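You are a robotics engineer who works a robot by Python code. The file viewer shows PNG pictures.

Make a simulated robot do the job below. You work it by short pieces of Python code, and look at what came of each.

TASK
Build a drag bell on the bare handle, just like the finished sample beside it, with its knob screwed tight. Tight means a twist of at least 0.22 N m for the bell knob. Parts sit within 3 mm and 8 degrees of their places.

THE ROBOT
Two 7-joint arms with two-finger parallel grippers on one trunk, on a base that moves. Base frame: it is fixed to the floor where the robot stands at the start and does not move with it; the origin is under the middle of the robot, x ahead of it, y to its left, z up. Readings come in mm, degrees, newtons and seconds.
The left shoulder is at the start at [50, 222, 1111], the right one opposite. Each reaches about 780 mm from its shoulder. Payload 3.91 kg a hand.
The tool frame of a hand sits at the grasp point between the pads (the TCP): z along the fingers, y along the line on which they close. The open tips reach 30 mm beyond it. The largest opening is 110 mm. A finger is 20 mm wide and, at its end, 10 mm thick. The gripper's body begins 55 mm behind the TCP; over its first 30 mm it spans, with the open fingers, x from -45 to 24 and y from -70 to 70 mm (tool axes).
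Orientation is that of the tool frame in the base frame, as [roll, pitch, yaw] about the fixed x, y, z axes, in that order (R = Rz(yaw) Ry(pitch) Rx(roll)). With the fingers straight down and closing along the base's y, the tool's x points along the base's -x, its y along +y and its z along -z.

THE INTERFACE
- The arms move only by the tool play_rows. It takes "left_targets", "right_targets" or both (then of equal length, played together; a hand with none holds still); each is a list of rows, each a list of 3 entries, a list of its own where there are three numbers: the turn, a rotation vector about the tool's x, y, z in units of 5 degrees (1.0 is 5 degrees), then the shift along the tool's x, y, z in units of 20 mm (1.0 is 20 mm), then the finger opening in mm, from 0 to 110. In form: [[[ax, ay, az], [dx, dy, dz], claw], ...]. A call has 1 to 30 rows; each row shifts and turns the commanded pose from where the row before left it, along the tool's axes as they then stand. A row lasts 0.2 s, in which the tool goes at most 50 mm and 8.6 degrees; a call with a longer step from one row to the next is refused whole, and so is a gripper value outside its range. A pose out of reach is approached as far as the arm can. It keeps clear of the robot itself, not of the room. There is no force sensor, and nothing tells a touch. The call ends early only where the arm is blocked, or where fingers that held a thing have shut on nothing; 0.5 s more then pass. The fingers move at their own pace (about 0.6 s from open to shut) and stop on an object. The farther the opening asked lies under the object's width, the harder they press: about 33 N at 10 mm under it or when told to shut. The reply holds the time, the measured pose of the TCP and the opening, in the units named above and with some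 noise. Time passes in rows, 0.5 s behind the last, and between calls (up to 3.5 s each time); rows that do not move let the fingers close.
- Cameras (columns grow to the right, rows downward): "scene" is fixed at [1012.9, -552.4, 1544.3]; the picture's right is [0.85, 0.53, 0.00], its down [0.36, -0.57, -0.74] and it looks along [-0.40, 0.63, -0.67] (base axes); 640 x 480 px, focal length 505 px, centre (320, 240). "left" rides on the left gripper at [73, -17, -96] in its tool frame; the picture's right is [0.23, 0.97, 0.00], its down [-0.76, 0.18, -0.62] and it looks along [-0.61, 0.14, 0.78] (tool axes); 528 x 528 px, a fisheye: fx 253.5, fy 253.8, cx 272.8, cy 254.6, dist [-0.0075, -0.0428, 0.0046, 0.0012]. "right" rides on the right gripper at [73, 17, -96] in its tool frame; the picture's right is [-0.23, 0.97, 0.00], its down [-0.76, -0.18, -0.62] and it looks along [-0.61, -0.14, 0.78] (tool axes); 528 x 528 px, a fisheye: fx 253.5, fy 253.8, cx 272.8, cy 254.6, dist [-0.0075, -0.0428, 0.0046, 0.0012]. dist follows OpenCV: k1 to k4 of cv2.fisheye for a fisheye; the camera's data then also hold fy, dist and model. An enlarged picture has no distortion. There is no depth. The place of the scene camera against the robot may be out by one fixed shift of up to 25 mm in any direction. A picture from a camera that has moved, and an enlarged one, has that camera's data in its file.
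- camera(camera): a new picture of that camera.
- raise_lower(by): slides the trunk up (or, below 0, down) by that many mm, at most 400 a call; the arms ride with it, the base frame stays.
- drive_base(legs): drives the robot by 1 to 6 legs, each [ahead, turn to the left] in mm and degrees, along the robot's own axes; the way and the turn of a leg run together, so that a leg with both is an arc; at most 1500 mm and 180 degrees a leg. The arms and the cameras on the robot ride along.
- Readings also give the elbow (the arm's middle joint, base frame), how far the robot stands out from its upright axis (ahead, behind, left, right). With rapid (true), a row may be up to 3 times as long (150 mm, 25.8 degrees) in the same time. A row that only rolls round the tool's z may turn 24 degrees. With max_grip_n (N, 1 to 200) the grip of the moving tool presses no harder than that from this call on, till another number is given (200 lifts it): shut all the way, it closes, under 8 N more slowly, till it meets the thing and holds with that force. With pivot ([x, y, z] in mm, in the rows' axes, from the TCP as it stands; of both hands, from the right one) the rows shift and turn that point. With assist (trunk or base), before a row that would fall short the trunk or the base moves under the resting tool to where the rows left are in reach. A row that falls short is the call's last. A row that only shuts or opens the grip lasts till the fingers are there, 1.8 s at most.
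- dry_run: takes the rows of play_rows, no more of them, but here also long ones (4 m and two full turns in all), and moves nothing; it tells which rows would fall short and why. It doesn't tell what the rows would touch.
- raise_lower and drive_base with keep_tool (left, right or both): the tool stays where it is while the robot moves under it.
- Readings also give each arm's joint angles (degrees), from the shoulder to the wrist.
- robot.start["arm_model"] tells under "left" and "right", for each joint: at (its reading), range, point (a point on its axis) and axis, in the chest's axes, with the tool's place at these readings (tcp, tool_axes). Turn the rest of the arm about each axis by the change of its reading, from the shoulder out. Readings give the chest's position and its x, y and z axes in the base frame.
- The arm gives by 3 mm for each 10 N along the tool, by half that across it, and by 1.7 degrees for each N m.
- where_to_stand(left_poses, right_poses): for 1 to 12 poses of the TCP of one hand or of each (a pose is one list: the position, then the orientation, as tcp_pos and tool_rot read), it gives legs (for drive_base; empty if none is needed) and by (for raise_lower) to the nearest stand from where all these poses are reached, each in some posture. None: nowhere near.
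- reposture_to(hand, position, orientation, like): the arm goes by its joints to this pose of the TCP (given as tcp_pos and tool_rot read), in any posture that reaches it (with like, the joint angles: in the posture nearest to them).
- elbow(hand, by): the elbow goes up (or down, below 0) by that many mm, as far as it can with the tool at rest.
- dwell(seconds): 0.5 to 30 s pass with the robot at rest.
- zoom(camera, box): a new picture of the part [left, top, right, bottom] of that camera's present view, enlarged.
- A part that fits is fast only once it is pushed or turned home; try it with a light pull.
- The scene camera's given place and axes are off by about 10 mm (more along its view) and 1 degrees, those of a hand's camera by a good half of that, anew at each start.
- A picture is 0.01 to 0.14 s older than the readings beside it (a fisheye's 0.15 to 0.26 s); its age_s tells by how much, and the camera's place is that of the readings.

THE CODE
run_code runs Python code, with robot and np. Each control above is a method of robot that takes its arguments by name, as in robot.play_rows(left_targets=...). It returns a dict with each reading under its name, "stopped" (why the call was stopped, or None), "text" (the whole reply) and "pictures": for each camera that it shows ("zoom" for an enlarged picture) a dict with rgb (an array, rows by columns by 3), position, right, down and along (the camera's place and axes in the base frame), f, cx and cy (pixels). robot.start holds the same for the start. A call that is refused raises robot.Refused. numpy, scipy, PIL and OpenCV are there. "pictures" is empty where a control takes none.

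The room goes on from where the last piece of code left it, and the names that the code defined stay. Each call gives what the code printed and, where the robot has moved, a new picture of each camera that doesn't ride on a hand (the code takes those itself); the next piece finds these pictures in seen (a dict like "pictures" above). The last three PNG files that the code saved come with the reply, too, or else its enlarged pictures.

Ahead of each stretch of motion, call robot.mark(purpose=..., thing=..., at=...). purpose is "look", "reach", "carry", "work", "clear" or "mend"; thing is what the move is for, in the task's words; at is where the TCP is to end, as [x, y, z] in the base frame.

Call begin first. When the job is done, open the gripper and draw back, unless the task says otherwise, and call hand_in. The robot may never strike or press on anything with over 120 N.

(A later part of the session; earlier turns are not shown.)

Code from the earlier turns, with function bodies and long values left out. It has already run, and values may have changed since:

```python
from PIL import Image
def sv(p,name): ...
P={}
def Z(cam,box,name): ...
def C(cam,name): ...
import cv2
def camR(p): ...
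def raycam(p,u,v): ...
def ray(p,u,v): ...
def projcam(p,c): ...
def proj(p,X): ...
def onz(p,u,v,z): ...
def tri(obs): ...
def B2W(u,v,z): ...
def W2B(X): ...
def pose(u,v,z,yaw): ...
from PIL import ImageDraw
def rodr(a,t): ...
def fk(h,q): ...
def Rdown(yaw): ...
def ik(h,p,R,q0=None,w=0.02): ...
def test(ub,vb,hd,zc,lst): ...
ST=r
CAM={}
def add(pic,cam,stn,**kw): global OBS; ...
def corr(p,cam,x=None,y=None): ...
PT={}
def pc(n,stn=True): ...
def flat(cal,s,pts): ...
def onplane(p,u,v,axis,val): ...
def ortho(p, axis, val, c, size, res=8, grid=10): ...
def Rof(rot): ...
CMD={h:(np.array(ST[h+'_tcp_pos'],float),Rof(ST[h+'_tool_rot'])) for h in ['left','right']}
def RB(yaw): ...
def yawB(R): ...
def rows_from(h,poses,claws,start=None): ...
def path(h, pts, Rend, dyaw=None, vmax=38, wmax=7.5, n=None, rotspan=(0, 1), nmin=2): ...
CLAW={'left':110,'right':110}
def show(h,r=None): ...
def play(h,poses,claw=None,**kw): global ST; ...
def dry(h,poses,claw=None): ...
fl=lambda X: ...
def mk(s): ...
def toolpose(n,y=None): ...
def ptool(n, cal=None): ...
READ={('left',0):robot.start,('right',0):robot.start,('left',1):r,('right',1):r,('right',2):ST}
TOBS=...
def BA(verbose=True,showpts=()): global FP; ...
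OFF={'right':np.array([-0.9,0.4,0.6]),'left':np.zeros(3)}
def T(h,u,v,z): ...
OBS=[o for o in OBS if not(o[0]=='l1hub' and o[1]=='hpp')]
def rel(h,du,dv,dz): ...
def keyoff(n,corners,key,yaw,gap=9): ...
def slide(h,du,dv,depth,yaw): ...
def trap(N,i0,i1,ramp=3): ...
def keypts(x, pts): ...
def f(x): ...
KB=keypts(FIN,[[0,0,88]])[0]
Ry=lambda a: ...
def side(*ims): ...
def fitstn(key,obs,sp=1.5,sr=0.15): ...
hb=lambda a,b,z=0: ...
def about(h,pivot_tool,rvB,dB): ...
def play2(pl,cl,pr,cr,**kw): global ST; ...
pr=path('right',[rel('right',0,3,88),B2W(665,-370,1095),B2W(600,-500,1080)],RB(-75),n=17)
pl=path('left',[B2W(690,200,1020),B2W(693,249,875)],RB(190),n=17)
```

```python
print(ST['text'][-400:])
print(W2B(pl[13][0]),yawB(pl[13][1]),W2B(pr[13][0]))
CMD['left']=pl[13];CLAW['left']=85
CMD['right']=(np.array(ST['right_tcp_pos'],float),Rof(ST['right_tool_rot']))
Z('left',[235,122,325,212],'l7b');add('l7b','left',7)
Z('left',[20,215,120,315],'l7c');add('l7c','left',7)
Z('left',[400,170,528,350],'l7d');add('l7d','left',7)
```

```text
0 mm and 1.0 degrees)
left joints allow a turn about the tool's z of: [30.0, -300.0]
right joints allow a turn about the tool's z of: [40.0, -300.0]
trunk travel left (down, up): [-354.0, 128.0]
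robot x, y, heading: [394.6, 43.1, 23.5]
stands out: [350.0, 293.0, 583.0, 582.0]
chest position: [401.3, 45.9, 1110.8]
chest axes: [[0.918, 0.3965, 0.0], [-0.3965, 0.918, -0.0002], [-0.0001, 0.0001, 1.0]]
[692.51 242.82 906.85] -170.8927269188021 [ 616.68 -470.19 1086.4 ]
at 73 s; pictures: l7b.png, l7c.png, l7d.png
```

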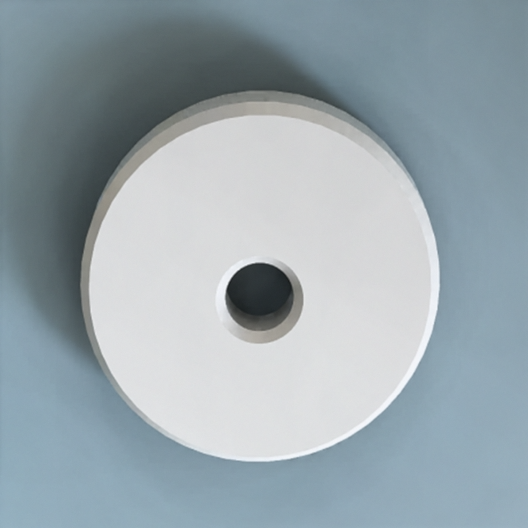

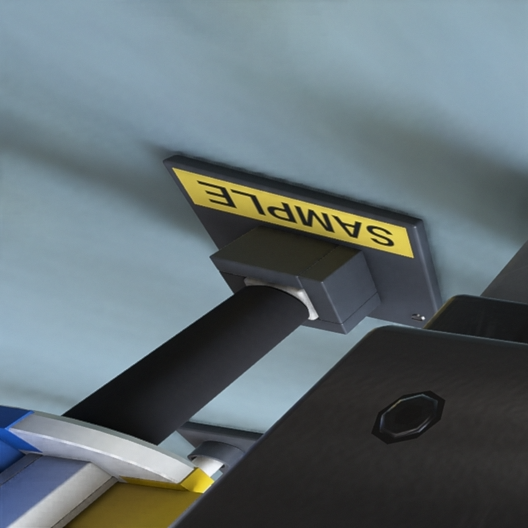

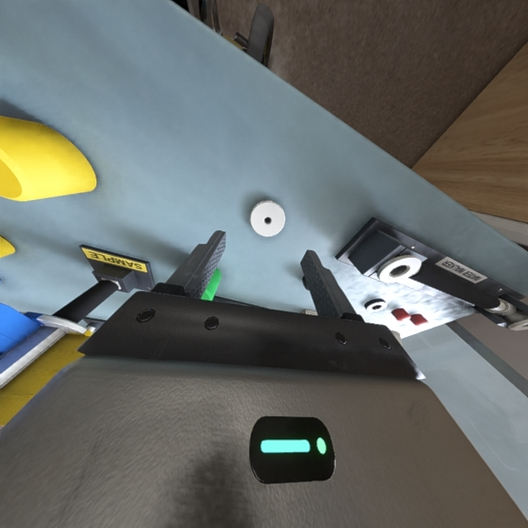

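```python
add('l7b','left',7,cap=(260,299.5))
add('l7c','left',7,Smm=(172,168),Spm=(195,203),Smp=(405,227),Spp=(414,257))
add('s21','scene',0,cap=(267.5,330),knobtop=(484,148))
add('l1cap','left',1,knobtop=(287,435))
TOBS+=[('l7a','left','l7a',1,-1,84.8,92,264),('l7a','left','l7a',1,1,84.8,416,334),('l7a','left','l7a',-1,1,84.8,387,387),('l1cap','left','l1cap',1,1,110,117,502)]
CAMALL=dict(CAM);used={o[0] for o in OBS}|{t[0] for t in TOBS}|{t[2] for t in TOBS}
CAM={k:v for k,v in CAMALL.items() if k in used}
BA(True,['stud','Br','Smp','cap','knobtop','rs'])
CAM=CAMALL
p,R=toolpose('l7a');print('tool',W2B(p))
print('scene tip',proj(pc('s21'),[p+R@[sx*10,-42.4-y,30] for sx in (1,-1) for y in (5,10)]))
cp=W2B(PT['cap'])
ortho(pc('l7b'),2,cp[2],cp[:2],(70,70),8,5).save('o1.png')
ortho(pc('s21'),1,cp[1]-30,(cp[0],cp[2]),(70,40),10,5).save('o2.png')
ortho(pc('bp'),1,-310,(715,785),(130,30),7,5).save('o3.png')
```

```text
FP [ 9.59  0.93 29.78] [0.24 0.19 0.98]
scene [ 0.41  2.33 -7.6  -0.8  -0.72 -0.79] +- [1.42 2.17 2.08 0.12 0.09 0.08]
left [-1.08 -3.8  11.45 -0.3  -0.61 -0.45] +- [0.4  0.71 1.04 0.11 0.11 0.09]
right [ 3.86  3.95 -0.33  0.49 -0.15 -0.38] +- [0.35 0.73 1.01 0.09 0.08 0.1 ]
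Br [ 662.98 -195.08  787.05] [0.61 0.53 1.33]
Smp [882.03  35.98 786.95] [0.88 0.83 1.35]
cap [692.34 246.02 788.33] [0.74 0.94 1.96]
knobtop [784.43 395.05 804.43] [1.23 3.04 2.99]
rs [ 696.69 -582.32  788.83] [0.67 0.74 1.54]
stud [ 720.2  -250.05 1033.41] [0.45 0.46 1.32]
bp {'Br': 0.6, 'Bf': 0.6, 'Ef': 0.7, 'Er': 0.4, 'sB': 0.1, 'sE': 1.1}
capknob {'cap': 0.1}
h1 {'hmm': 0.7, 'hpm': 0.1, 'hpp': 0.7, 'hmp': 0.5, 'stud': 1.0, 'bmi_m': 0.1, 'bmi_p': 0.2}
l1cap {'cap': 0.7, 'knobtop': 0.0}
l1hub {'Er': 0.2, 'Ef': 0.6, 'Br': 0.5, 'Bf': 0.2, 'sB': 1.0, 'hmm': 0.2, 'stud': 0.2, 'rs': 0.7}
l1samp {'Smm': 0.2, 'Spm': 1.6, 'Smp': 0.4, 'Spp': 0.4, 'Ssm': 0.2, 'Ssp': 0.4}
l7b {'cap': 0.2}
l7c {'Smm': 0.8, 'Spm': 0.6, 'Smp': 0.8, 'Spp': 0.9}
lbp {'Br': 0.5, 'Bf': 0.8, 'Ef': 0.4, 'Er': 0.3, 'sB': 0.5, 'sE': 1.1, 'bmi_m': 0.1, 'bmi_p': 0.3}
lz1 {'Smm': 0.5, 'Spm': 0.9, 'Smp': 0.7, 'Spp': 0.4, 'Ssp': 0.9}
r1cap {'cap': 0.3, 'Smm': 0.5, 'Smp': 0.8}
r1hub {'Br': 0.2, 'Bf': 0.5, 'Ef': 0.6, 'Er': 0.1, 'sB': 0.7, 'hmm': 1.1, 'hmp': 0.7, 'hpp': 0.8, 'hpm': 0.4, 'stud': 1.0, 'bmi_m': 0.1, 'bmi_p': 0.3}
r1rack {'rs': 0.5, 'rmp': 0.4, 'rpp': 1.0, 'k1': 0.8, 'k2': 0.4, 'k3': 0.3, 'k4': 0.5}
r2a {'k1': 0.1, 'k2': 0.5, 'rmp': 0.2}
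r2b {'k3': 1.0, 'k4': 1.1, 'rpp': 0.8, 'rs2': 0.1}
r2c {'rs': 0.2}
r3a {'rmp': 0.3}
r4a {'hmp': 0.6, 'hpp': 1.4, 'hpm': 0.3, 'hmm': 0.7, 'stud': 0.1, 'sB': 0.2, 'Br': 0.2, 'Bf': 0.7}
rack {'rs': 0.2, 'rmp': 0.6, 'rpp': 1.1, 'rs2': 0.0}
rbp {'Br': 0.4, 'Bf': 0.2, 'Ef': 0.5, 'Er': 0.3, 'sB': 0.1, 'sE': 0.5}
rk1 {'k1': 0.4, 'k2': 0.4, 'k3': 0.4}
rk2 {'k4': 0.2}
rz1 {'cap': 0.2}
s21 {'cap': 0.1, 'knobtop': 0.0}
ssamp {'Smp': 0.5, 'Spp': 0.4, 'Spm': 0.6, 'Smm': 0.3, 'Ssm': 0.1}
tip r2c 1 -1 0.5
tip r2c 1 1 0.7
tip r1rack 1 -1 0.4
tip s2f -1 -1 0.6
tip s2f -1 1 0.4
tip l7a 1 -1 0.7
tip l7a 1 1 0.6
tip l7a -1 1 0.5
tip l1cap 1 1 0.3
{('left', 0): array([-0.14,  0.93,  0.36, -0.09,  0.01, -0.11]), ('left', 1): array([ 0.14, -0.49, -0.07,  0.06,  0.02,  0.06]), ('right', 0): array([-0.03,  0.02,  0.03, -0.03, -0.01, -0.02]), ('right', 1): array([-0.57, -0.34, -0.13,  0.06,  0.05,  0.  ]), ('right', 2): array([ 1.69,  0.58,  0.9 , -0.03,  0.02,  0.06]), ('right', 3): array([-0.02,  0.16,  0.15, -0.06, -0.04, -0.03]), ('right', 4): array([ 0.9 ,  0.65,  0.22, -0.02,  0.02,  0.03]), ('right', 16): array([ 0.37,  1.02,  0.2 , -0.08, -0.07,  0.07]), ('left', 3): array([ 0.19,  0.83, -0.19,  0.02, -0.08, -0.04]), ('left', 7): array([-0.87,  0.89, -0.43, -0.1 , -0.03, -0.05])}
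tool [692.49 244.12 905.53]
scene tip [[272.67 218.62]
 [273.75 224.92]
 [320.46 218.82]
 [321.67 225.13]]
at 73 s; pictures: o1.png, o2.png, o3.png
```

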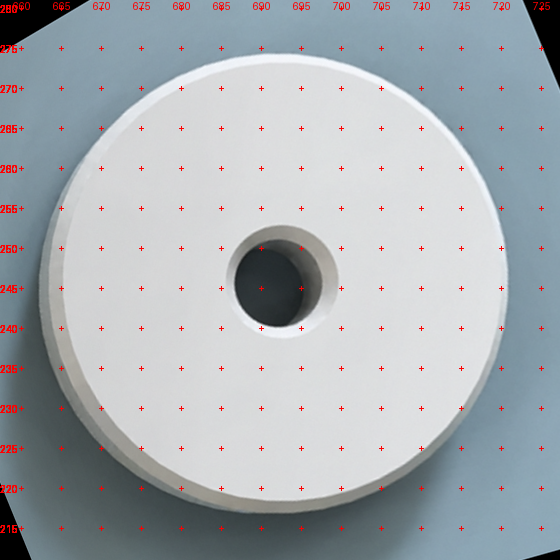

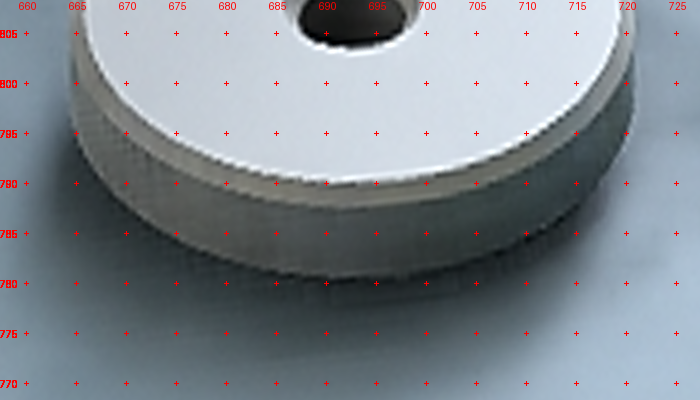

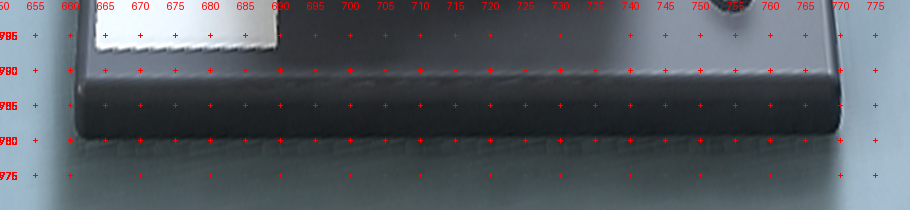

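```python
OFF['left']=np.array([0.1,1.1,-0.9])
ps=path('left',[T('left',692.3,246,850),T('left',692.3,246,811.2)],RB(189),vmax=24)
play('left',ps,list(np.interp(range(len(ps)),[0,3],[82,72])))
READ[('left',8)]=ST
Z('left',[160,130,400,330],'l8a');add('l8a','left',8)
Z('scene',[350,115,430,175],'s22');add('s22','scene',0)
print(W2B(toolpose('l8a')[0]))
```

```text
left t 74.5 tcpB [693.18 245.63 810.2 ] yawB -170.75 meas-cmd [ 0.98  0.73 -1.9 ] rot err [ 0.02 -0.1   0.25] w 72.0 
   q [85.7, 88.0, -110.0, 123.0, -104.0, 69.9, -132.6] elbowB [ 470.07  395.46 1104.4 ] chest [ 385.13 -121.72 1110.8 ] stopped None
[693.91 246.89 811.59]
at 75 s; pictures: scene, l8a.png, s22.png
```

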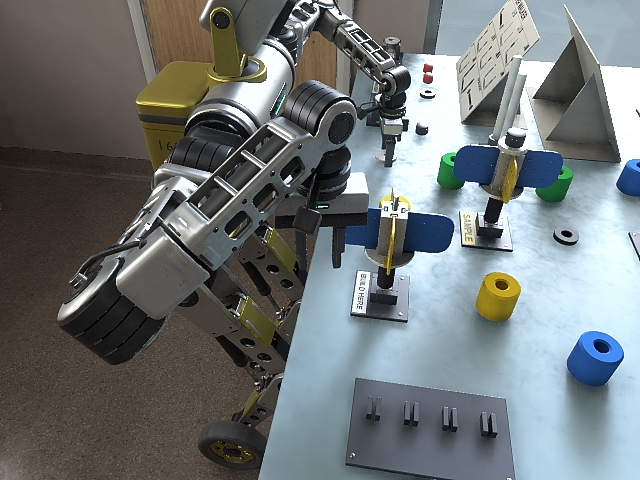

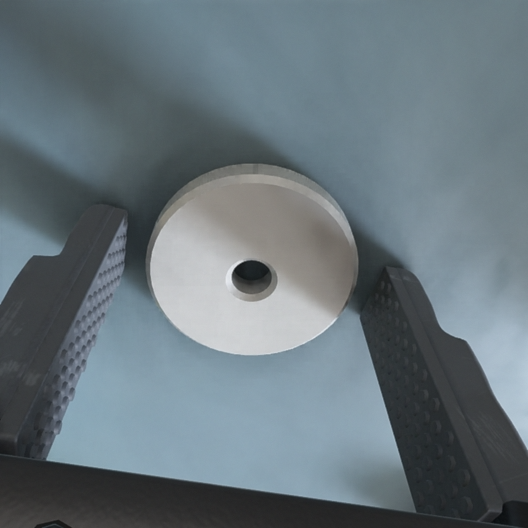

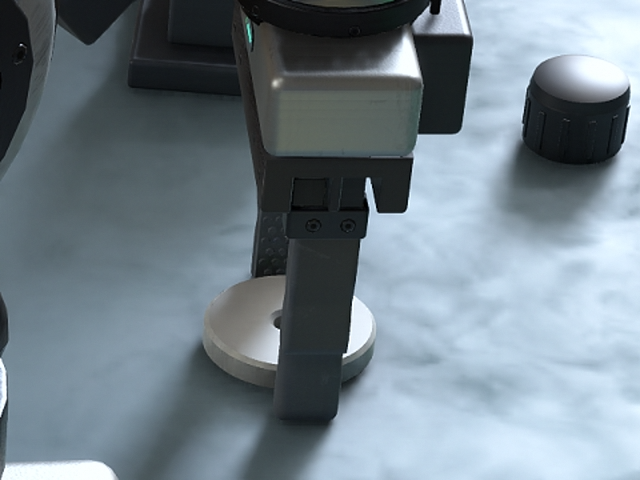

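```python
def ok(h,poses,claw=None):
    t=robot.dry_run(**{h+'_targets':rows_from(h,poses,[CLAW[h] if claw is None else claw]*len(poses))})['text'];print(len(poses),t);return t.startswith('every row')
play('left',[CMD['left']],0,max_grip_n=20)
OFF['left']=np.array([0.8,1.0,-1.5])
ps=path('left',[rel('left',0,0,50),T('left',700,120,1030),T('left',716,-150,1098),T('left',720.1,-250,1071)],RB(189),vmax=38)
if ok('left',ps+[(T('left',720.1,-250,1035),RB(189))]) and ST['left_width']>50:
    robot.mark(purpose='carry',thing='white cap onto the stud of the handle',at=fl(B2W(720.1,-250,1036)))
    play('left',ps)
    READ[('left',9)]=ST
    C('left','l9');add('l9','left',9)
    Z('left',[190,130,370,310],'l9a');add('l9a','left',9)
    Z('scene',[360,160,440,240],'s23');add('s23','scene',0)
```

```text
left t 75.9 tcpB [693.04 245.8  810.1 ] yawB -170.75 meas-cmd [ 0.84  0.9  -2.  ] rot err [ 0.02 -0.1   0.25] w 56.9 
   q [85.7, 88.0, -110.0, 123.1, -104.0, 69.9, -132.6] elbowB [ 470.07  395.46 1104.4 ] chest [ 385.13 -121.72 1110.8 ] stopped None
27 every row is in reach
left t 81.4 tcpB [ 721.04 -252.14 1070.4 ] yawB -170.75 meas-cmd [ 1.74 -1.14 -2.1 ] rot err [ 0.02 -0.1   0.25] w 56.9 
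   q [118.0, -8.0, -90.7, 79.8, -62.0, 90.4, -82.4] elbowB [ 694.62   36.37 1249.5 ] chest [ 385.22 -121.76 1110.6 ] stopped None
at 81 s; pictures: scene, l9.png, l9a.png, s23.png
```

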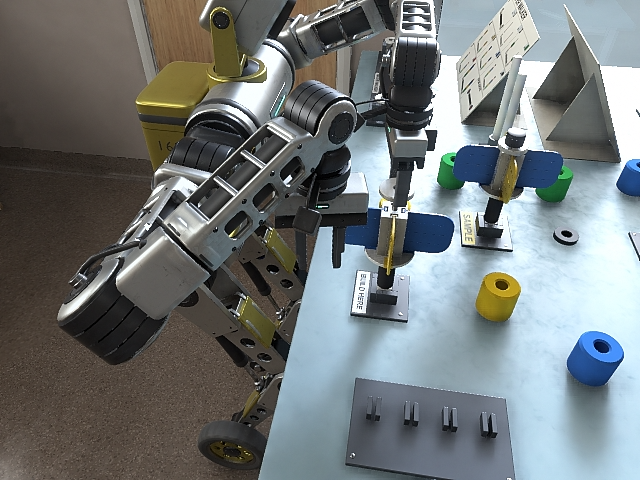

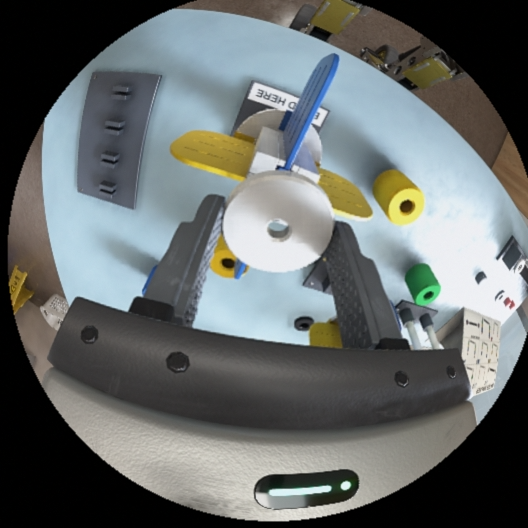

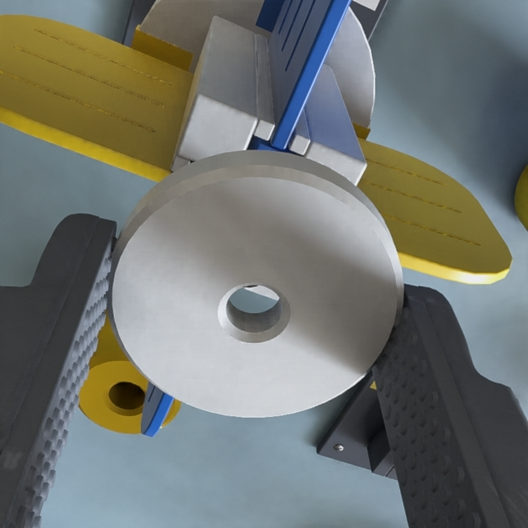

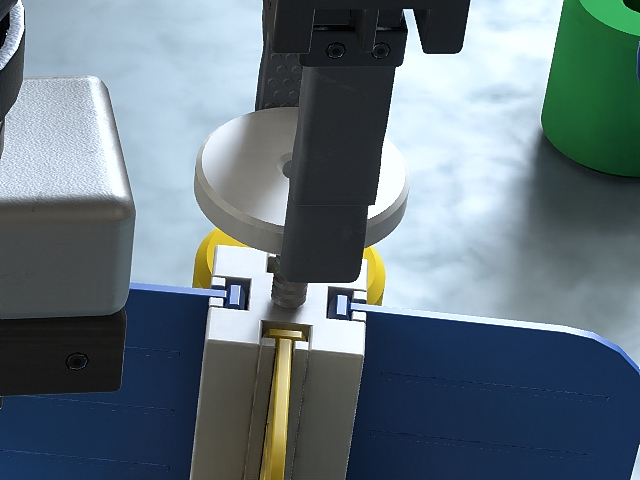

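```python
Z('left',[225,70,345,190],'l9b');add('l9b','left',9)
X,e=tri([(pc('l9a'),254.5,312),(pc('s23'),302,167)]);print('hole',W2B(X),e)
print('hub corners L',[W2B(onz(pc('l9a'),*uv,1003.5)) for uv in [(197,94),(367,163)]])
print('hub corners S',[W2B(onz(pc('s23'),*uv,1003.5)) for uv in [(206,340),(364,355),(367,258),(216,245)]])
ortho(pc('s23'),2,X[2],(720,-250),(70,70),8,5).save('o1.png')
ortho(pc('l9a'),2,X[2],(720,-250),(70,70),8,5).save('o2.png')
```

```text
hole [ 719.47 -250.39 1049.92] [0.38 0.38]
hub corners L [array([ 699.3 , -272.76, 1003.5 ]), array([ 698.54, -229.78, 1003.5 ])]
hub corners S [array([ 698.58, -272.36, 1003.5 ]), array([ 742.17, -271.64, 1003.5 ]), array([ 741.46, -228.36, 1003.5 ]), array([ 698.28, -229.46, 1003.5 ])]
at 81 s; pictures: l9b.png, o1.png, o2.png
```

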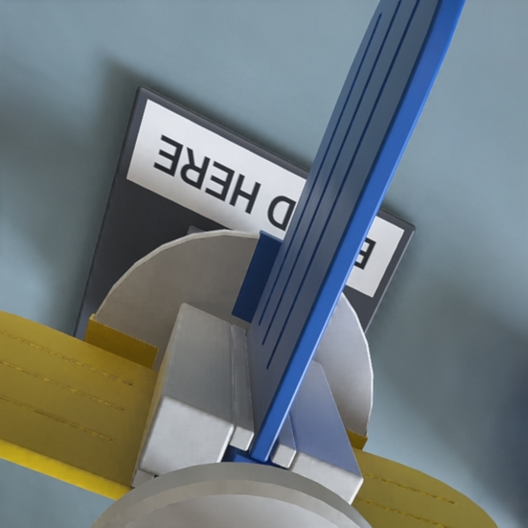

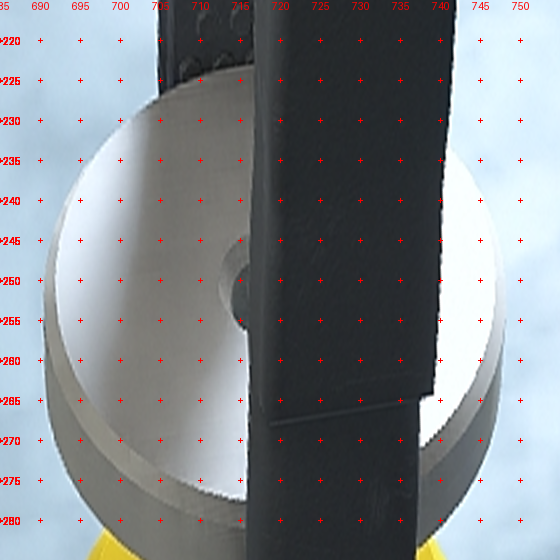

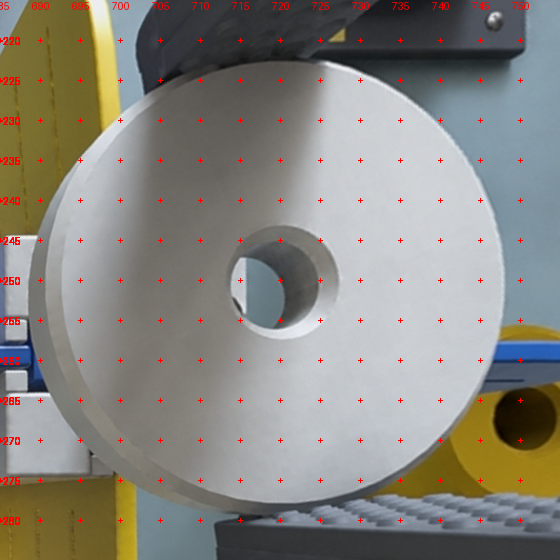

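```python
p0=CMD['left'][0]
play('left',[(p0+B2W(0.8,-0.8,-z),RB(189)) for z in (1.5,4,7,10,14)])
dz=ST['left_tcp_pos'][2]-CMD['left'][0][2]
Z('left',[190,130,370,310],'l10a');add('l10a','left',10)
print(dz,W2B(toolpose('l10a')[0]))
Z('scene',[360,160,440,240],'s24');add('s24','scene',0)
```

```text
left t 82.7 tcpB [ 721.13 -251.19 1056.4 ] yawB -170.75 meas-cmd [ 1.03  0.61 -2.1 ] rot err [ 0.02 -0.1   0.25] w 56.9 
   q [116.8, -7.9, -91.7, 81.1, -63.1, 89.1, -81.8] elbowB [ 695.85   36.92 1241.4 ] chest [ 385.22 -121.76 1110.6 ] stopped None
-2.099999999999909 [ 721.16 -250.57 1058.02]
at 83 s; pictures: scene, l10a.png, s24.png
```

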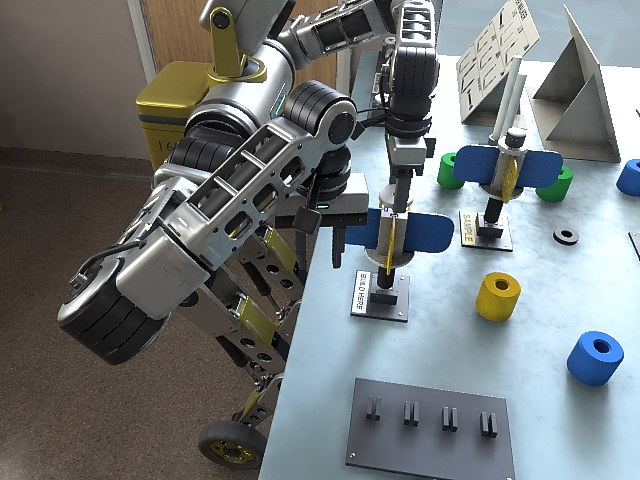

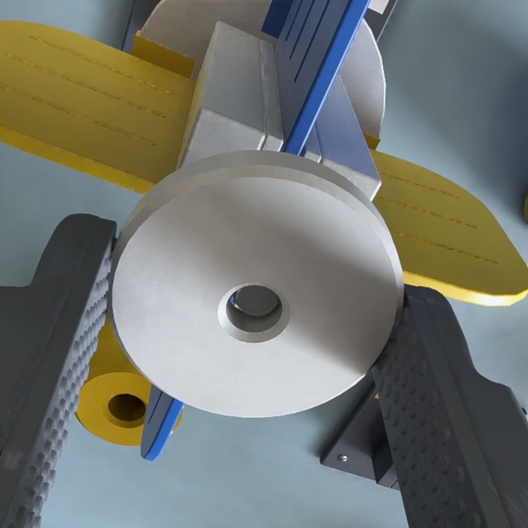

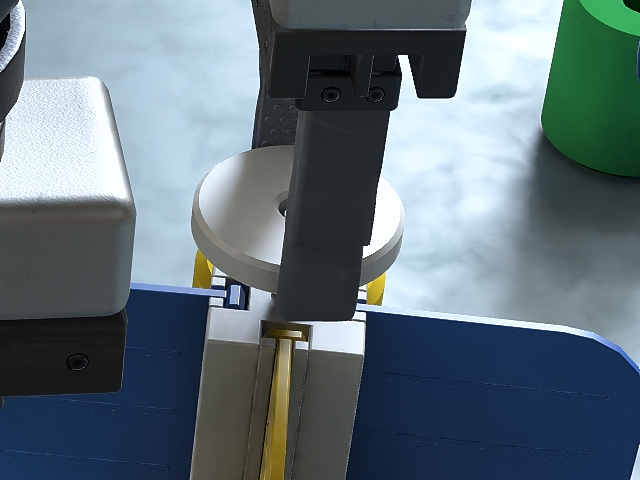

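```python
p0=CMD['left'][0]
play('left',[(p0+B2W(0,0,-z),RB(189)) for z in (4,11,17,21,23)])
Z('left',[190,130,370,310],'l11a');add('l11a','left',11)
print(W2B(toolpose('l11a')[0]))
Z('scene',[360,160,440,240],'s25');add('s25','scene',0)
add('cards','scene',0);add('S0','scene',0);add('l1','left',1);add('r1','right',1)
print('card foot',[W2B(onz(pc('cards'),*uv,779)) for uv in [(136,350),(121,180),(321,363)]])
print('ww',[W2B(onz(pc('s21'),*uv,779)) for uv in [(147,155),(330,167)]])
print('green',W2B(onz(pc('l1'),315,230,840)),'rods',[W2B(onz(pc('l1'),*uv,800)) for uv in [(322,263),(357,268)]])
print('rod tops',W2B(tri([(pc('cards'),296,159),(pc('r1'),522,243)])[0]),W2B(tri([(pc('cards'),310,207),(pc('r1'),503,256)])[0]))
print('ring',W2B(onz(pc('S0'),428,93,788)),'knob',W2B(PT['knobtop']))
for z in (800,805,810): print(z,W2B(onz(pc('l1cap'),287,435,z)),W2B(onz(pc('s21'),484,148,z)))
print('knob front foot',W2B(onz(pc('s21'),480,213,779)))
ortho(pc('s21'),1,380,(784,800),(60,50),10,5).save('o1.png')
```

```text
left t 84.1 tcpB [ 723.1  -251.19 1034.6 ] yawB -170.75 meas-cmd [ 3.    0.61 -0.9 ] rot err [ 0.02 -0.1   0.25] w 56.9 
   q [114.6, -7.8, -93.5, 82.9, -65.0, 86.6, -80.9] elbowB [ 702.97   36.92 1233.1 ] chest [ 385.13 -121.72 1110.7 ] stopped None
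[ 722.98 -250.68 1033.29]
card foot [array([902.35, 463.5 , 779.  ]), array([900.94, 891.73, 779.  ]), array([1091.5 ,  468.21,  779.  ])]
ww [array([623.27, 406.04, 779.  ]), array([712.97, 409.39, 779.  ])]
green [864.35 164.76 840.  ] rods [array([974.32, 224.26, 800.  ]), array([970.01, 318.59, 800.  ])]
rod tops [ 980.39  335.98 1037.84] [ 977.08  221.49 1051.7 ]
ring [801.39 628.85 788.  ] knob [784.43 395.05 804.43]
800 [786.04 398.59 800.  ] [784.94 402.94 800.  ]
805 [784.17 394.57 805.  ] [784.39 394.06 805.  ]
810 [782.31 390.54 810.  ] [783.83 385.18 810.  ]
knob front foot [786.31 378.3  779.  ]
at 84 s; pictures: scene, l11a.png, s25.png, o1.png
```

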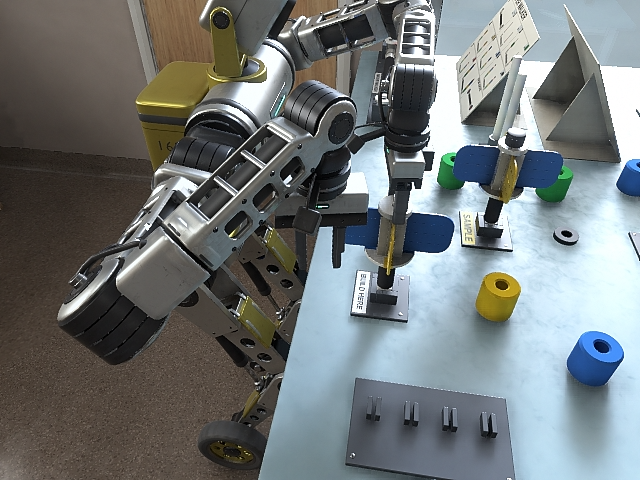

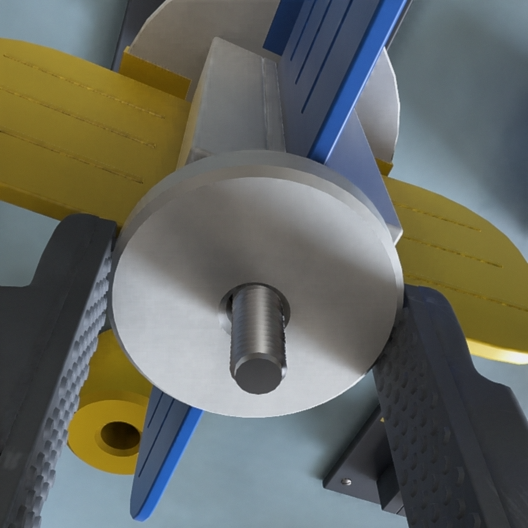

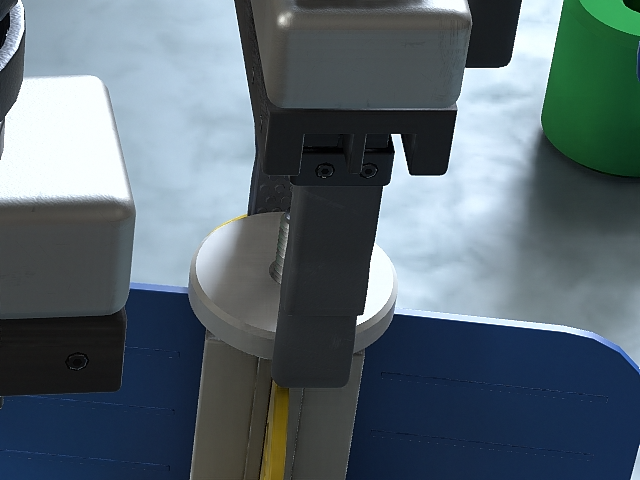

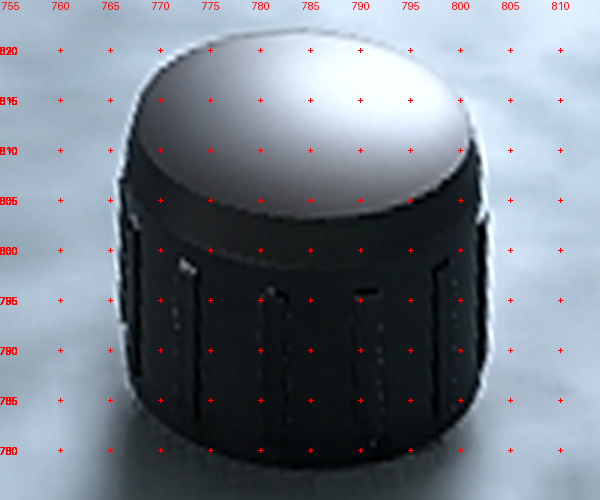

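```python
ph=B2W(720,-250,1062)
ok('left',[(ph,RB(y)) for y in list(range(210,431,20))+list(range(410,109,-20))],60)
ps=path('left',[rel('left',0,0,45),T('left',730,-130,1090),T('left',770,250,980),T('left',784.5,395.5,870)],RB(310),dyaw=121,vmax=42,rotspan=(0.07,1))
if ok('left',ps+[(T('left',784.5,395.5,813),RB(310))],70):
    robot.mark(purpose='clear',thing='white cap',at=fl(rel('left',0,0,45)))
    play('left',[CMD['left']],72)
    robot.mark(purpose='reach',thing='bell knob',at=fl(B2W(784.5,395.5,813)))
    play('left',ps,list(np.interp(range(len(ps)),[8,12],[72,56])))
    READ[('left',12)]=ST
    C('left','l12');add('l12','left',12)
    Z('left',[230,135,330,235],'l12a');add('l12a','left',12)
    Z('scene',[340,95,480,250],'s26');add('s26','scene',0)
```

```text
28 every row is in reach
Traceback (most recent call last):
  File "code60", line 5, in <module>
    if ok('left',ps+[(T('left',784.5,395.5,813),RB(310))],70):
       ~~^^^^^^^^^^^^^^^^^^^^^^^^^^^^^^^^^^^^^^^^^^^^^^^^^^^^
  File "code56", line 3, in ok
    t=robot.dry_run(**{h+'_targets':rows_from(h,poses,[CLAW[h] if claw is None else claw]*len(poses))})['text'];print(len(poses),t);return t.startswith('every row')
      ~~~~~~~~~~~~~^^^^^^^^^^^^^^^^^^^^^^^^^^^^^^^^^^^^^^^^^^^^^^^^^^^^^^^^^^^^^^^^^^^^^^^^^^^^^^^^^^^^
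Refused: the rows must be a list of 1 to 30 entries
at 84 s; pictures: scene
```

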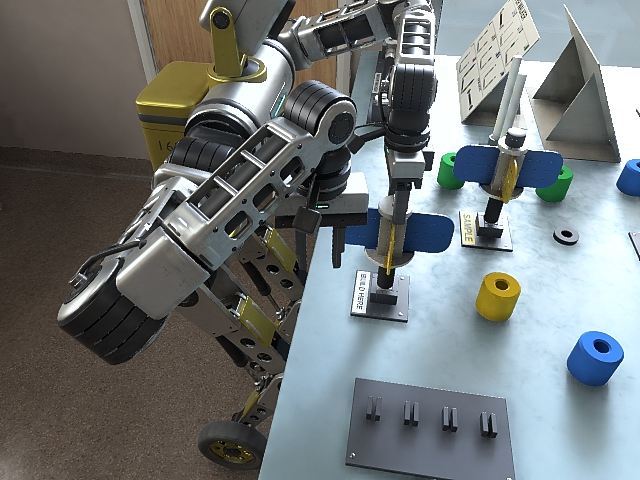

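```python
ps=path('left',[rel('left',0,0,45),T('left',730,-130,1090),T('left',770,250,980),T('left',784.5,395.5,870)],RB(310),dyaw=121,n=28,rotspan=(0.07,1))
print(np.linalg.norm(np.diff([p for p,_ in ps],axis=0),axis=1).max())
if ok('left',ps+[(T('left',784.5,395.5,813),RB(310))],70):
    robot.mark(purpose='clear',thing='white cap',at=fl(rel('left',0,0,45)))
    play('left',[CMD['left']],72)
    robot.mark(purpose='reach',thing='bell knob',at=fl(B2W(784.5,395.5,813)))
    play('left',ps,list(np.interp(range(len(ps)),[8,12],[72,56])))
    READ[('left',12)]=ST
    C('left','l12');add('l12','left',12)
    Z('left',[230,135,330,235],'l12a');add('l12a','left',12)
    Z('scene',[340,95,480,250],'s26');add('s26','scene',0)
```

```text
44.43001398159228
29 every row is in reach
left t 84.7 tcpB [ 721.16 -251.86 1034.1 ] yawB -170.75 meas-cmd [ 1.06 -0.06 -1.4 ] rot err [ 0.03 -0.2   0.25] w 71.8 
   q [114.6, -7.9, -93.6, 83.0, -65.1, 86.5, -80.8] elbowB [ 702.97   36.92 1233.1 ] chest [ 385.13 -121.72 1110.6 ] stopped None
left t 90.7 tcpB [783.34 395.16 871.2 ] yawB -50.05 meas-cmd [-0.36  0.66 -0.3 ] rot err [-0.22 -0.05 -0.05] w 55.8 
   q [109.2, 81.8, -121.9, 85.6, -86.1, 77.3, -46.8] elbowB [ 501.68  395.37 1121.1 ] chest [ 385.13 -121.72 1111.2 ] stopped None
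at 91 s; pictures: scene, l12.png, l12a.png, s26.png
```

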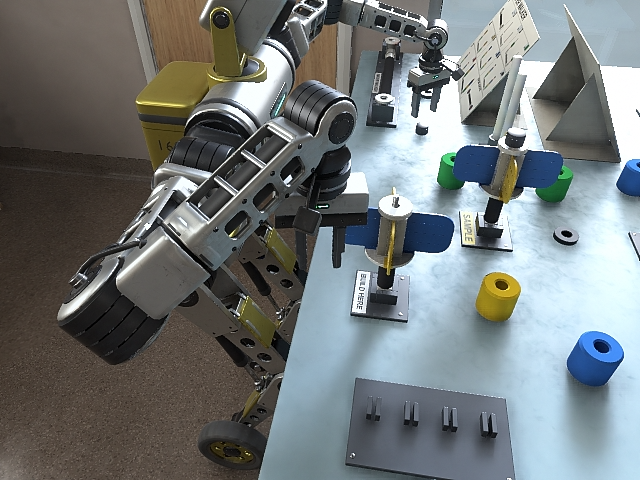

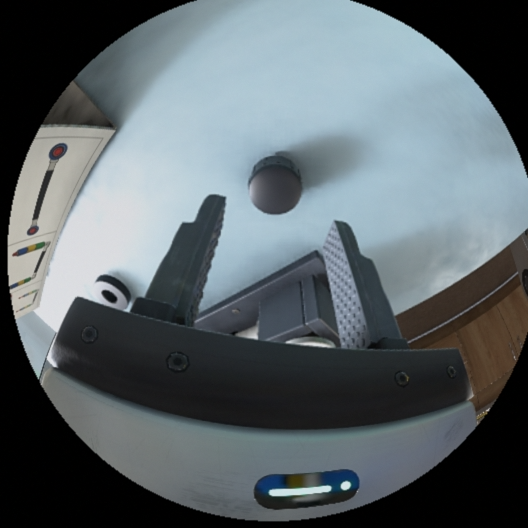

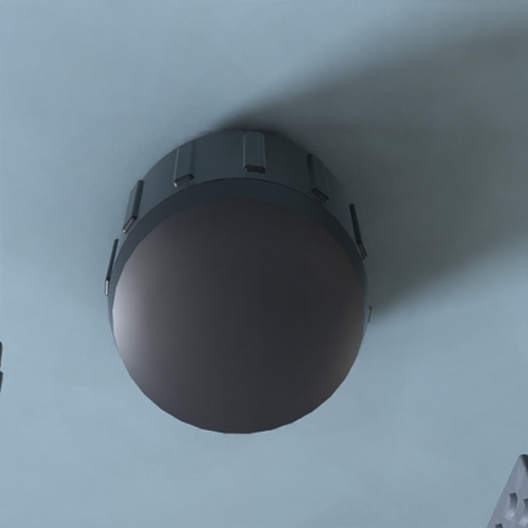

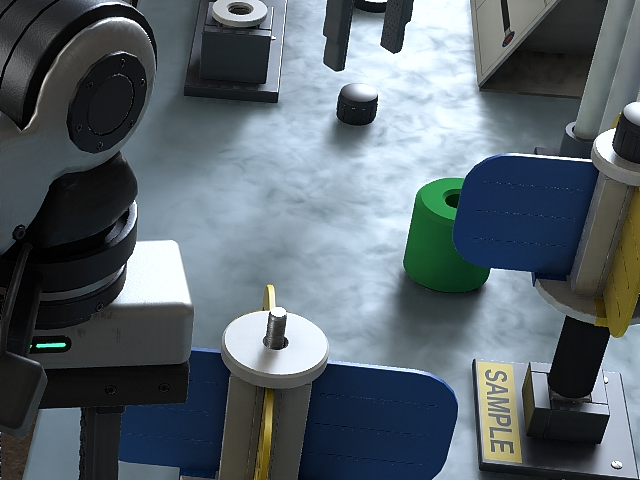

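```python
p,R=toolpose('l12a');print('tool',W2B(p))
for z in (802,804,806):
    c_=onz(pc('l12a'),239,313,z);print(z,W2B(c_),W2B(c_-p),R.T@(c_-p),np.linalg.norm(onz(pc('l12a'),112,313,z)-onz(pc('l12a'),366,313,z)))
ortho(pc('l12a'),2,804,(784.5,395.5),(50,50),10,5).save('o1.png')
Z('scene',[475,110,555,190],'sk');add('sk','scene',0)
print([W2B(PT[k]) for k in ['Smm','Smp','Br','Er']])
sc=W2B((PT['Smm']+PT['Smp']-PT['Br']-PT['Er'])/2)+[720.2,-250.1,0];print(sc)
Z('scene',[360,170,440,250],'s27');add('s27','scene',0)
side(ortho(pc('sk'),1,sc[1]-18,(sc[0],1025),(70,70),7,5),ortho(pc('s27'),1,-250.1-18,(720,1025),(70,70),7,5)).save('o2.png')
```

```text
tool [782.53 396.42 869.93]
802 [784.89 396.14 802.  ] [  2.36  -0.28 -67.93] [ 1.47 -1.65 67.93] 34.73342522283198
804 [785.6 395.6 804. ] [  3.07  -0.82 -65.93] [ 2.35 -1.85 65.94] 34.27868562816829
806 [786.32 395.05 806.  ] [  3.79  -1.36 -63.93] [ 3.23 -2.06 63.94] 33.82394603350473
[array([882.71, -74.33, 786.99]), array([882.03,  35.98, 786.95]), array([ 662.98, -195.08,  787.05]), array([ 663.62, -305.23,  786.97])]
[939.27 -19.12  -0.04]
at 91 s; pictures: sk.png, s27.png, o2.png
```

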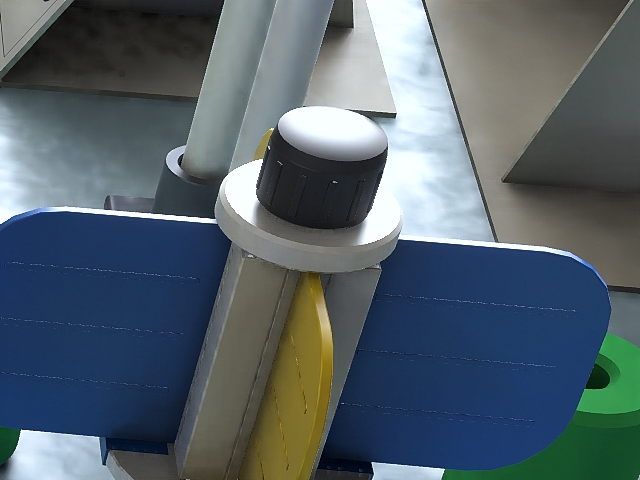

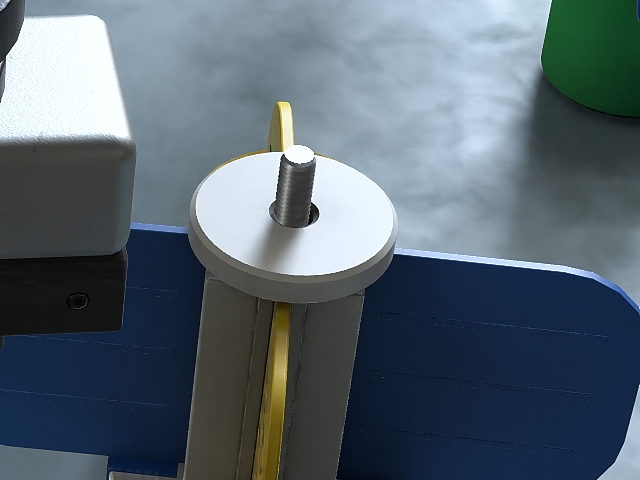

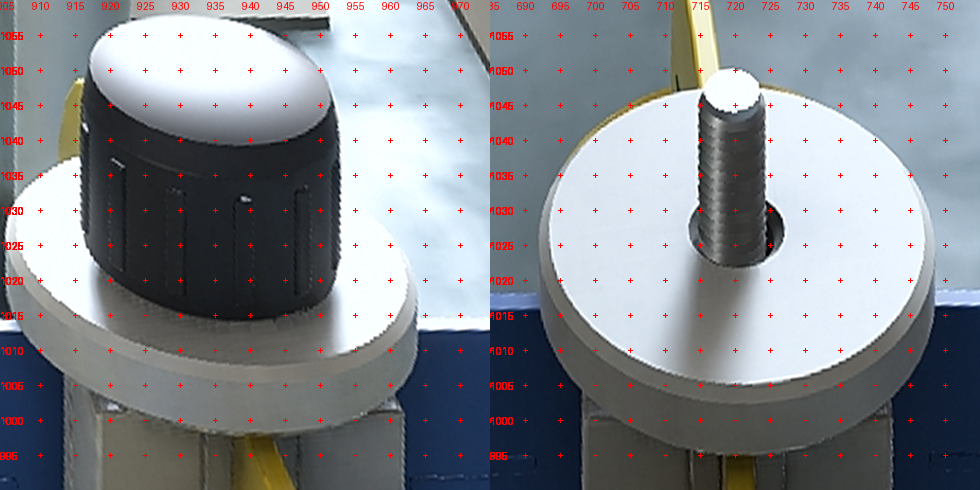

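```python
ps=path('left',[rel('left',2.4,-0.5,-25),rel('left',2.4,-0.5,-57.5)],RB(310),vmax=22)
play('left',ps,50)
Z('left',[190,140,370,320],'l13a');add('l13a','left',13)
p,R=toolpose('l13a');print('tool',W2B(p))
def orthoT(n,z,size=60,res=10):
    # view rectified on the plane z of the tool frame: x up, y right
    w=int(size*res);a=(np.arange(w)-w/2)/res;Y,X=np.meshgrid(a,-a)
    uv=proj(ptool(n),np.stack([X.ravel(),Y.ravel(),np.full(w*w,z)],1)).reshape(w,w,2).astype(np.float32)
    im=cv2.remap(np.asarray(P[n]['rgb']).astype(np.uint8),uv[...,0],uv[...,1],cv2.INTER_CUBIC)
    im=Image.fromarray((255*(im/255.)**0.65).astype(np.uint8));d=ImageDraw.Draw(im)
    for r_ in (17.2,): d.ellipse([w/2-r_*res,w/2-r_*res,w/2+r_*res,w/2+r_*res],outline='red')
    d.line([w/2-5,w/2,w/2+5,w/2],fill='red');d.line([w/2,w/2-5,w/2,w/2+5],fill='red')
    return im
orthoT('l13a',9.5).save('o1.png')
Z('scene',[382,95,462,155],'s28');add('s28','scene',0)
```

```text
left t 92.0 tcpB [785.68 393.03 813.3 ] yawB -49.65 meas-cmd [-0.42 -0.97 -0.7 ] rot err [-0.28  0.02  0.35] w 50.2 
   q [100.2, 78.1, -124.1, 82.0, -84.0, 66.5, -46.9] elbowB [ 519.94  389.19 1113.4 ] chest [ 385.13 -121.72 1111.2 ] stopped None
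tool [784.73 393.84 812.22]
at 92 s; pictures: scene, l13a.png, o1.png, s28.png
```

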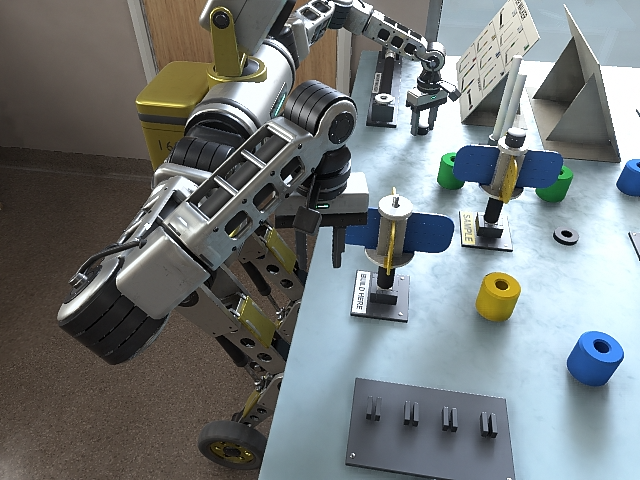

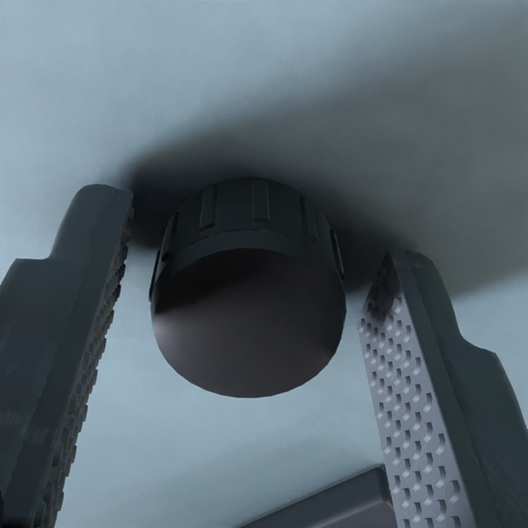

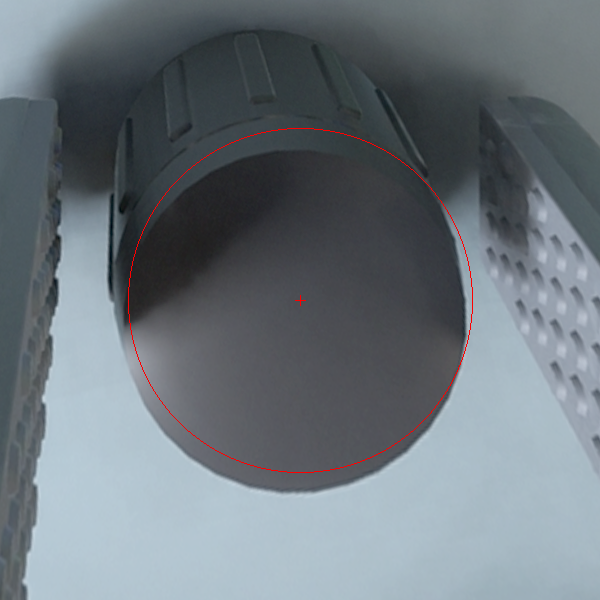

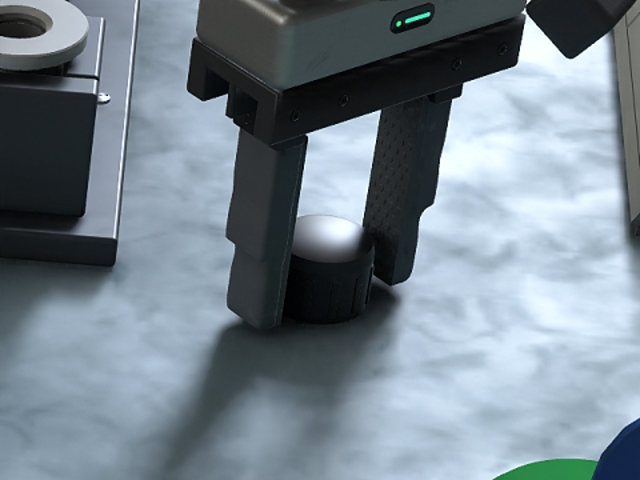

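```python
p0,R0_=CMD['left'];p1=p0+R0_@[-1.8,-0.3,0]
play('left',[(p1,R0_),(p1,R0_)],[44,0],max_grip_n=20)
Z('left',[190,140,370,320],'l14a');add('l14a','left',14)
OFF['left']=np.array([0.7,0.4,-1.3])
ps=path('left',[rel('left',0,0,50),T('left',750,230,1020),T('left',722,-130,1102),T('left',720.1,-250.4,1072)],RB(425),dyaw=115,n=28,rotspan=(0.05,0.97))
print(np.linalg.norm(np.diff([p for p,_ in ps],axis=0),axis=1).max())
if ok('left',ps+[(T('left',720.1,-250,1050),RB(425))]) and ST['left_width']>30:
    robot.mark(purpose='carry',thing='bell knob onto the stud of the handle',at=fl(B2W(720.1,-250.4,1060)))
    play('left',ps)
    READ[('left',15)]=ST
    Z('left',[190,140,370,320],'l15a');add('l15a','left',15)
    Z('left',[195,100,365,290],'l15b');add('l15b','left',15)
    Z('scene',[360,160,440,240],'s29');add('s29','scene',0)
    orthoT('l15a',9.5).save('o1.png')
```

```text
left t 93.0 tcpB [784.39 395.79 812.3 ] yawB -49.65 meas-cmd [-0.78  0.22 -1.7 ] rot err [-0.28  0.02  0.35] w 35.1 
   q [100.1, 78.2, -124.0, 81.6, -83.9, 66.5, -47.4] elbowB [ 519.94  389.19 1113.4 ] chest [ 385.13 -121.72 1111.2 ] stopped None
42.93714221059821
29 every row is in reach
left t 99.2 tcpB [ 719.41 -252.83 1069.4 ] yawB 65.15 meas-cmd [ 0.01 -2.03 -3.9 ] rot err [0.22 0.01 0.15] w 35.1 
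   q [129.5, -9.5, -102.9, 79.8, -47.7, 81.0, 147.0] elbowB [ 665.64   28.61 1294.1 ] chest [ 385.13 -121.72 1110.6 ] stopped None
at 99 s; pictures: scene, l15b.png, s29.png, o1.png
```

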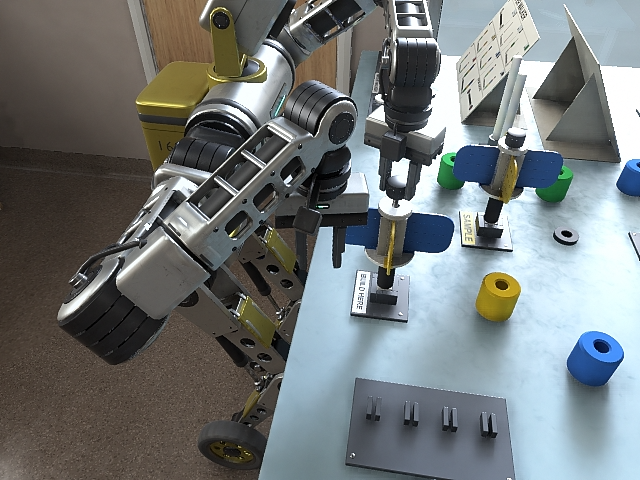

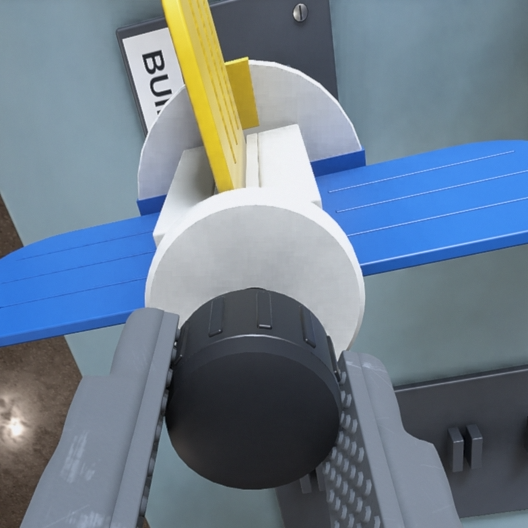

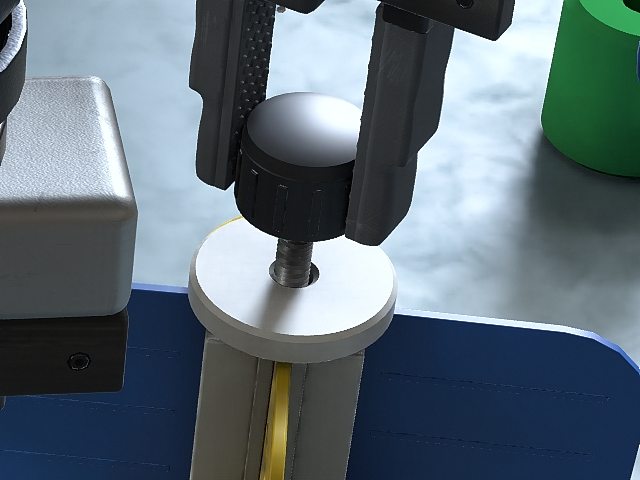

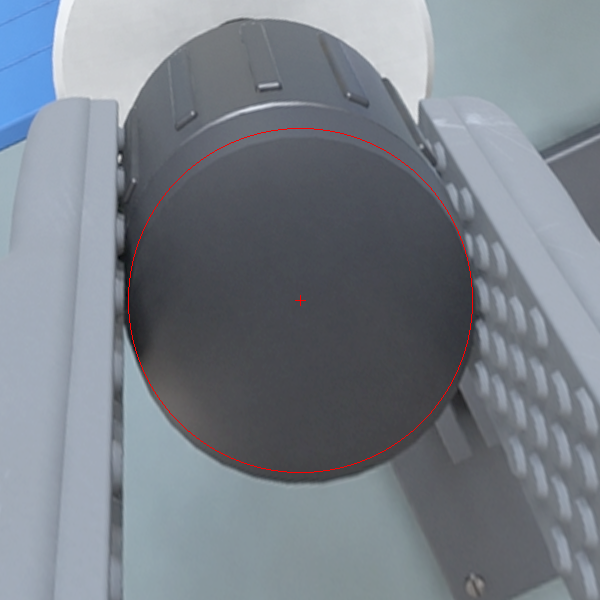

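```python
fitstn(('left',15),[('l15b',PT['Br'],(122,39),1.5),('l15b',PT['sB'],(300,12),1.5),('l15b',hb(-21.6,21.4,-0.5),(154,236),2),('l15b',hb(21.6,21.6,-0.5),(322,201),2),('l15b',hb(21.6,21.6,-90.5),(298,124),2)],1,0.1)
p,R=toolpose('l15a');print('tool',W2B(p))
uv=proj(ptool('l15a'),[-0.95,0.15,9.5])
X,e=tri([(pc('l15a'),*uv),(pc('s29'),305.5,129.5)]);print(W2B(X),e,R.T@(X-p))
print('stud',W2B(onz(pc('s27'),298.5,155,1033.5)))
side(ortho(pc('s29'),2,X[2],(720,-250),(50,50),10,5),ortho(pc('s29'),1,-250.4,(720,1045),(50,60),10,5)).save('o1.png')
```

```text
stn [ 0.34 -0.88  0.31 -0.04  0.03  0.02] res [ 0.26  0.34  0.18  0.48  0.18 -0.57 -0.28 -0.82 -0.01  0.6 ]
tool [ 719.83 -251.07 1069.75]
[ 719.33 -250.52 1062.15] [0.53 0.53] [ 0.26 -0.69  7.6 ]
stud [ 719.94 -250.75 1033.5 ]
at 99 s; pictures: o1.png
```

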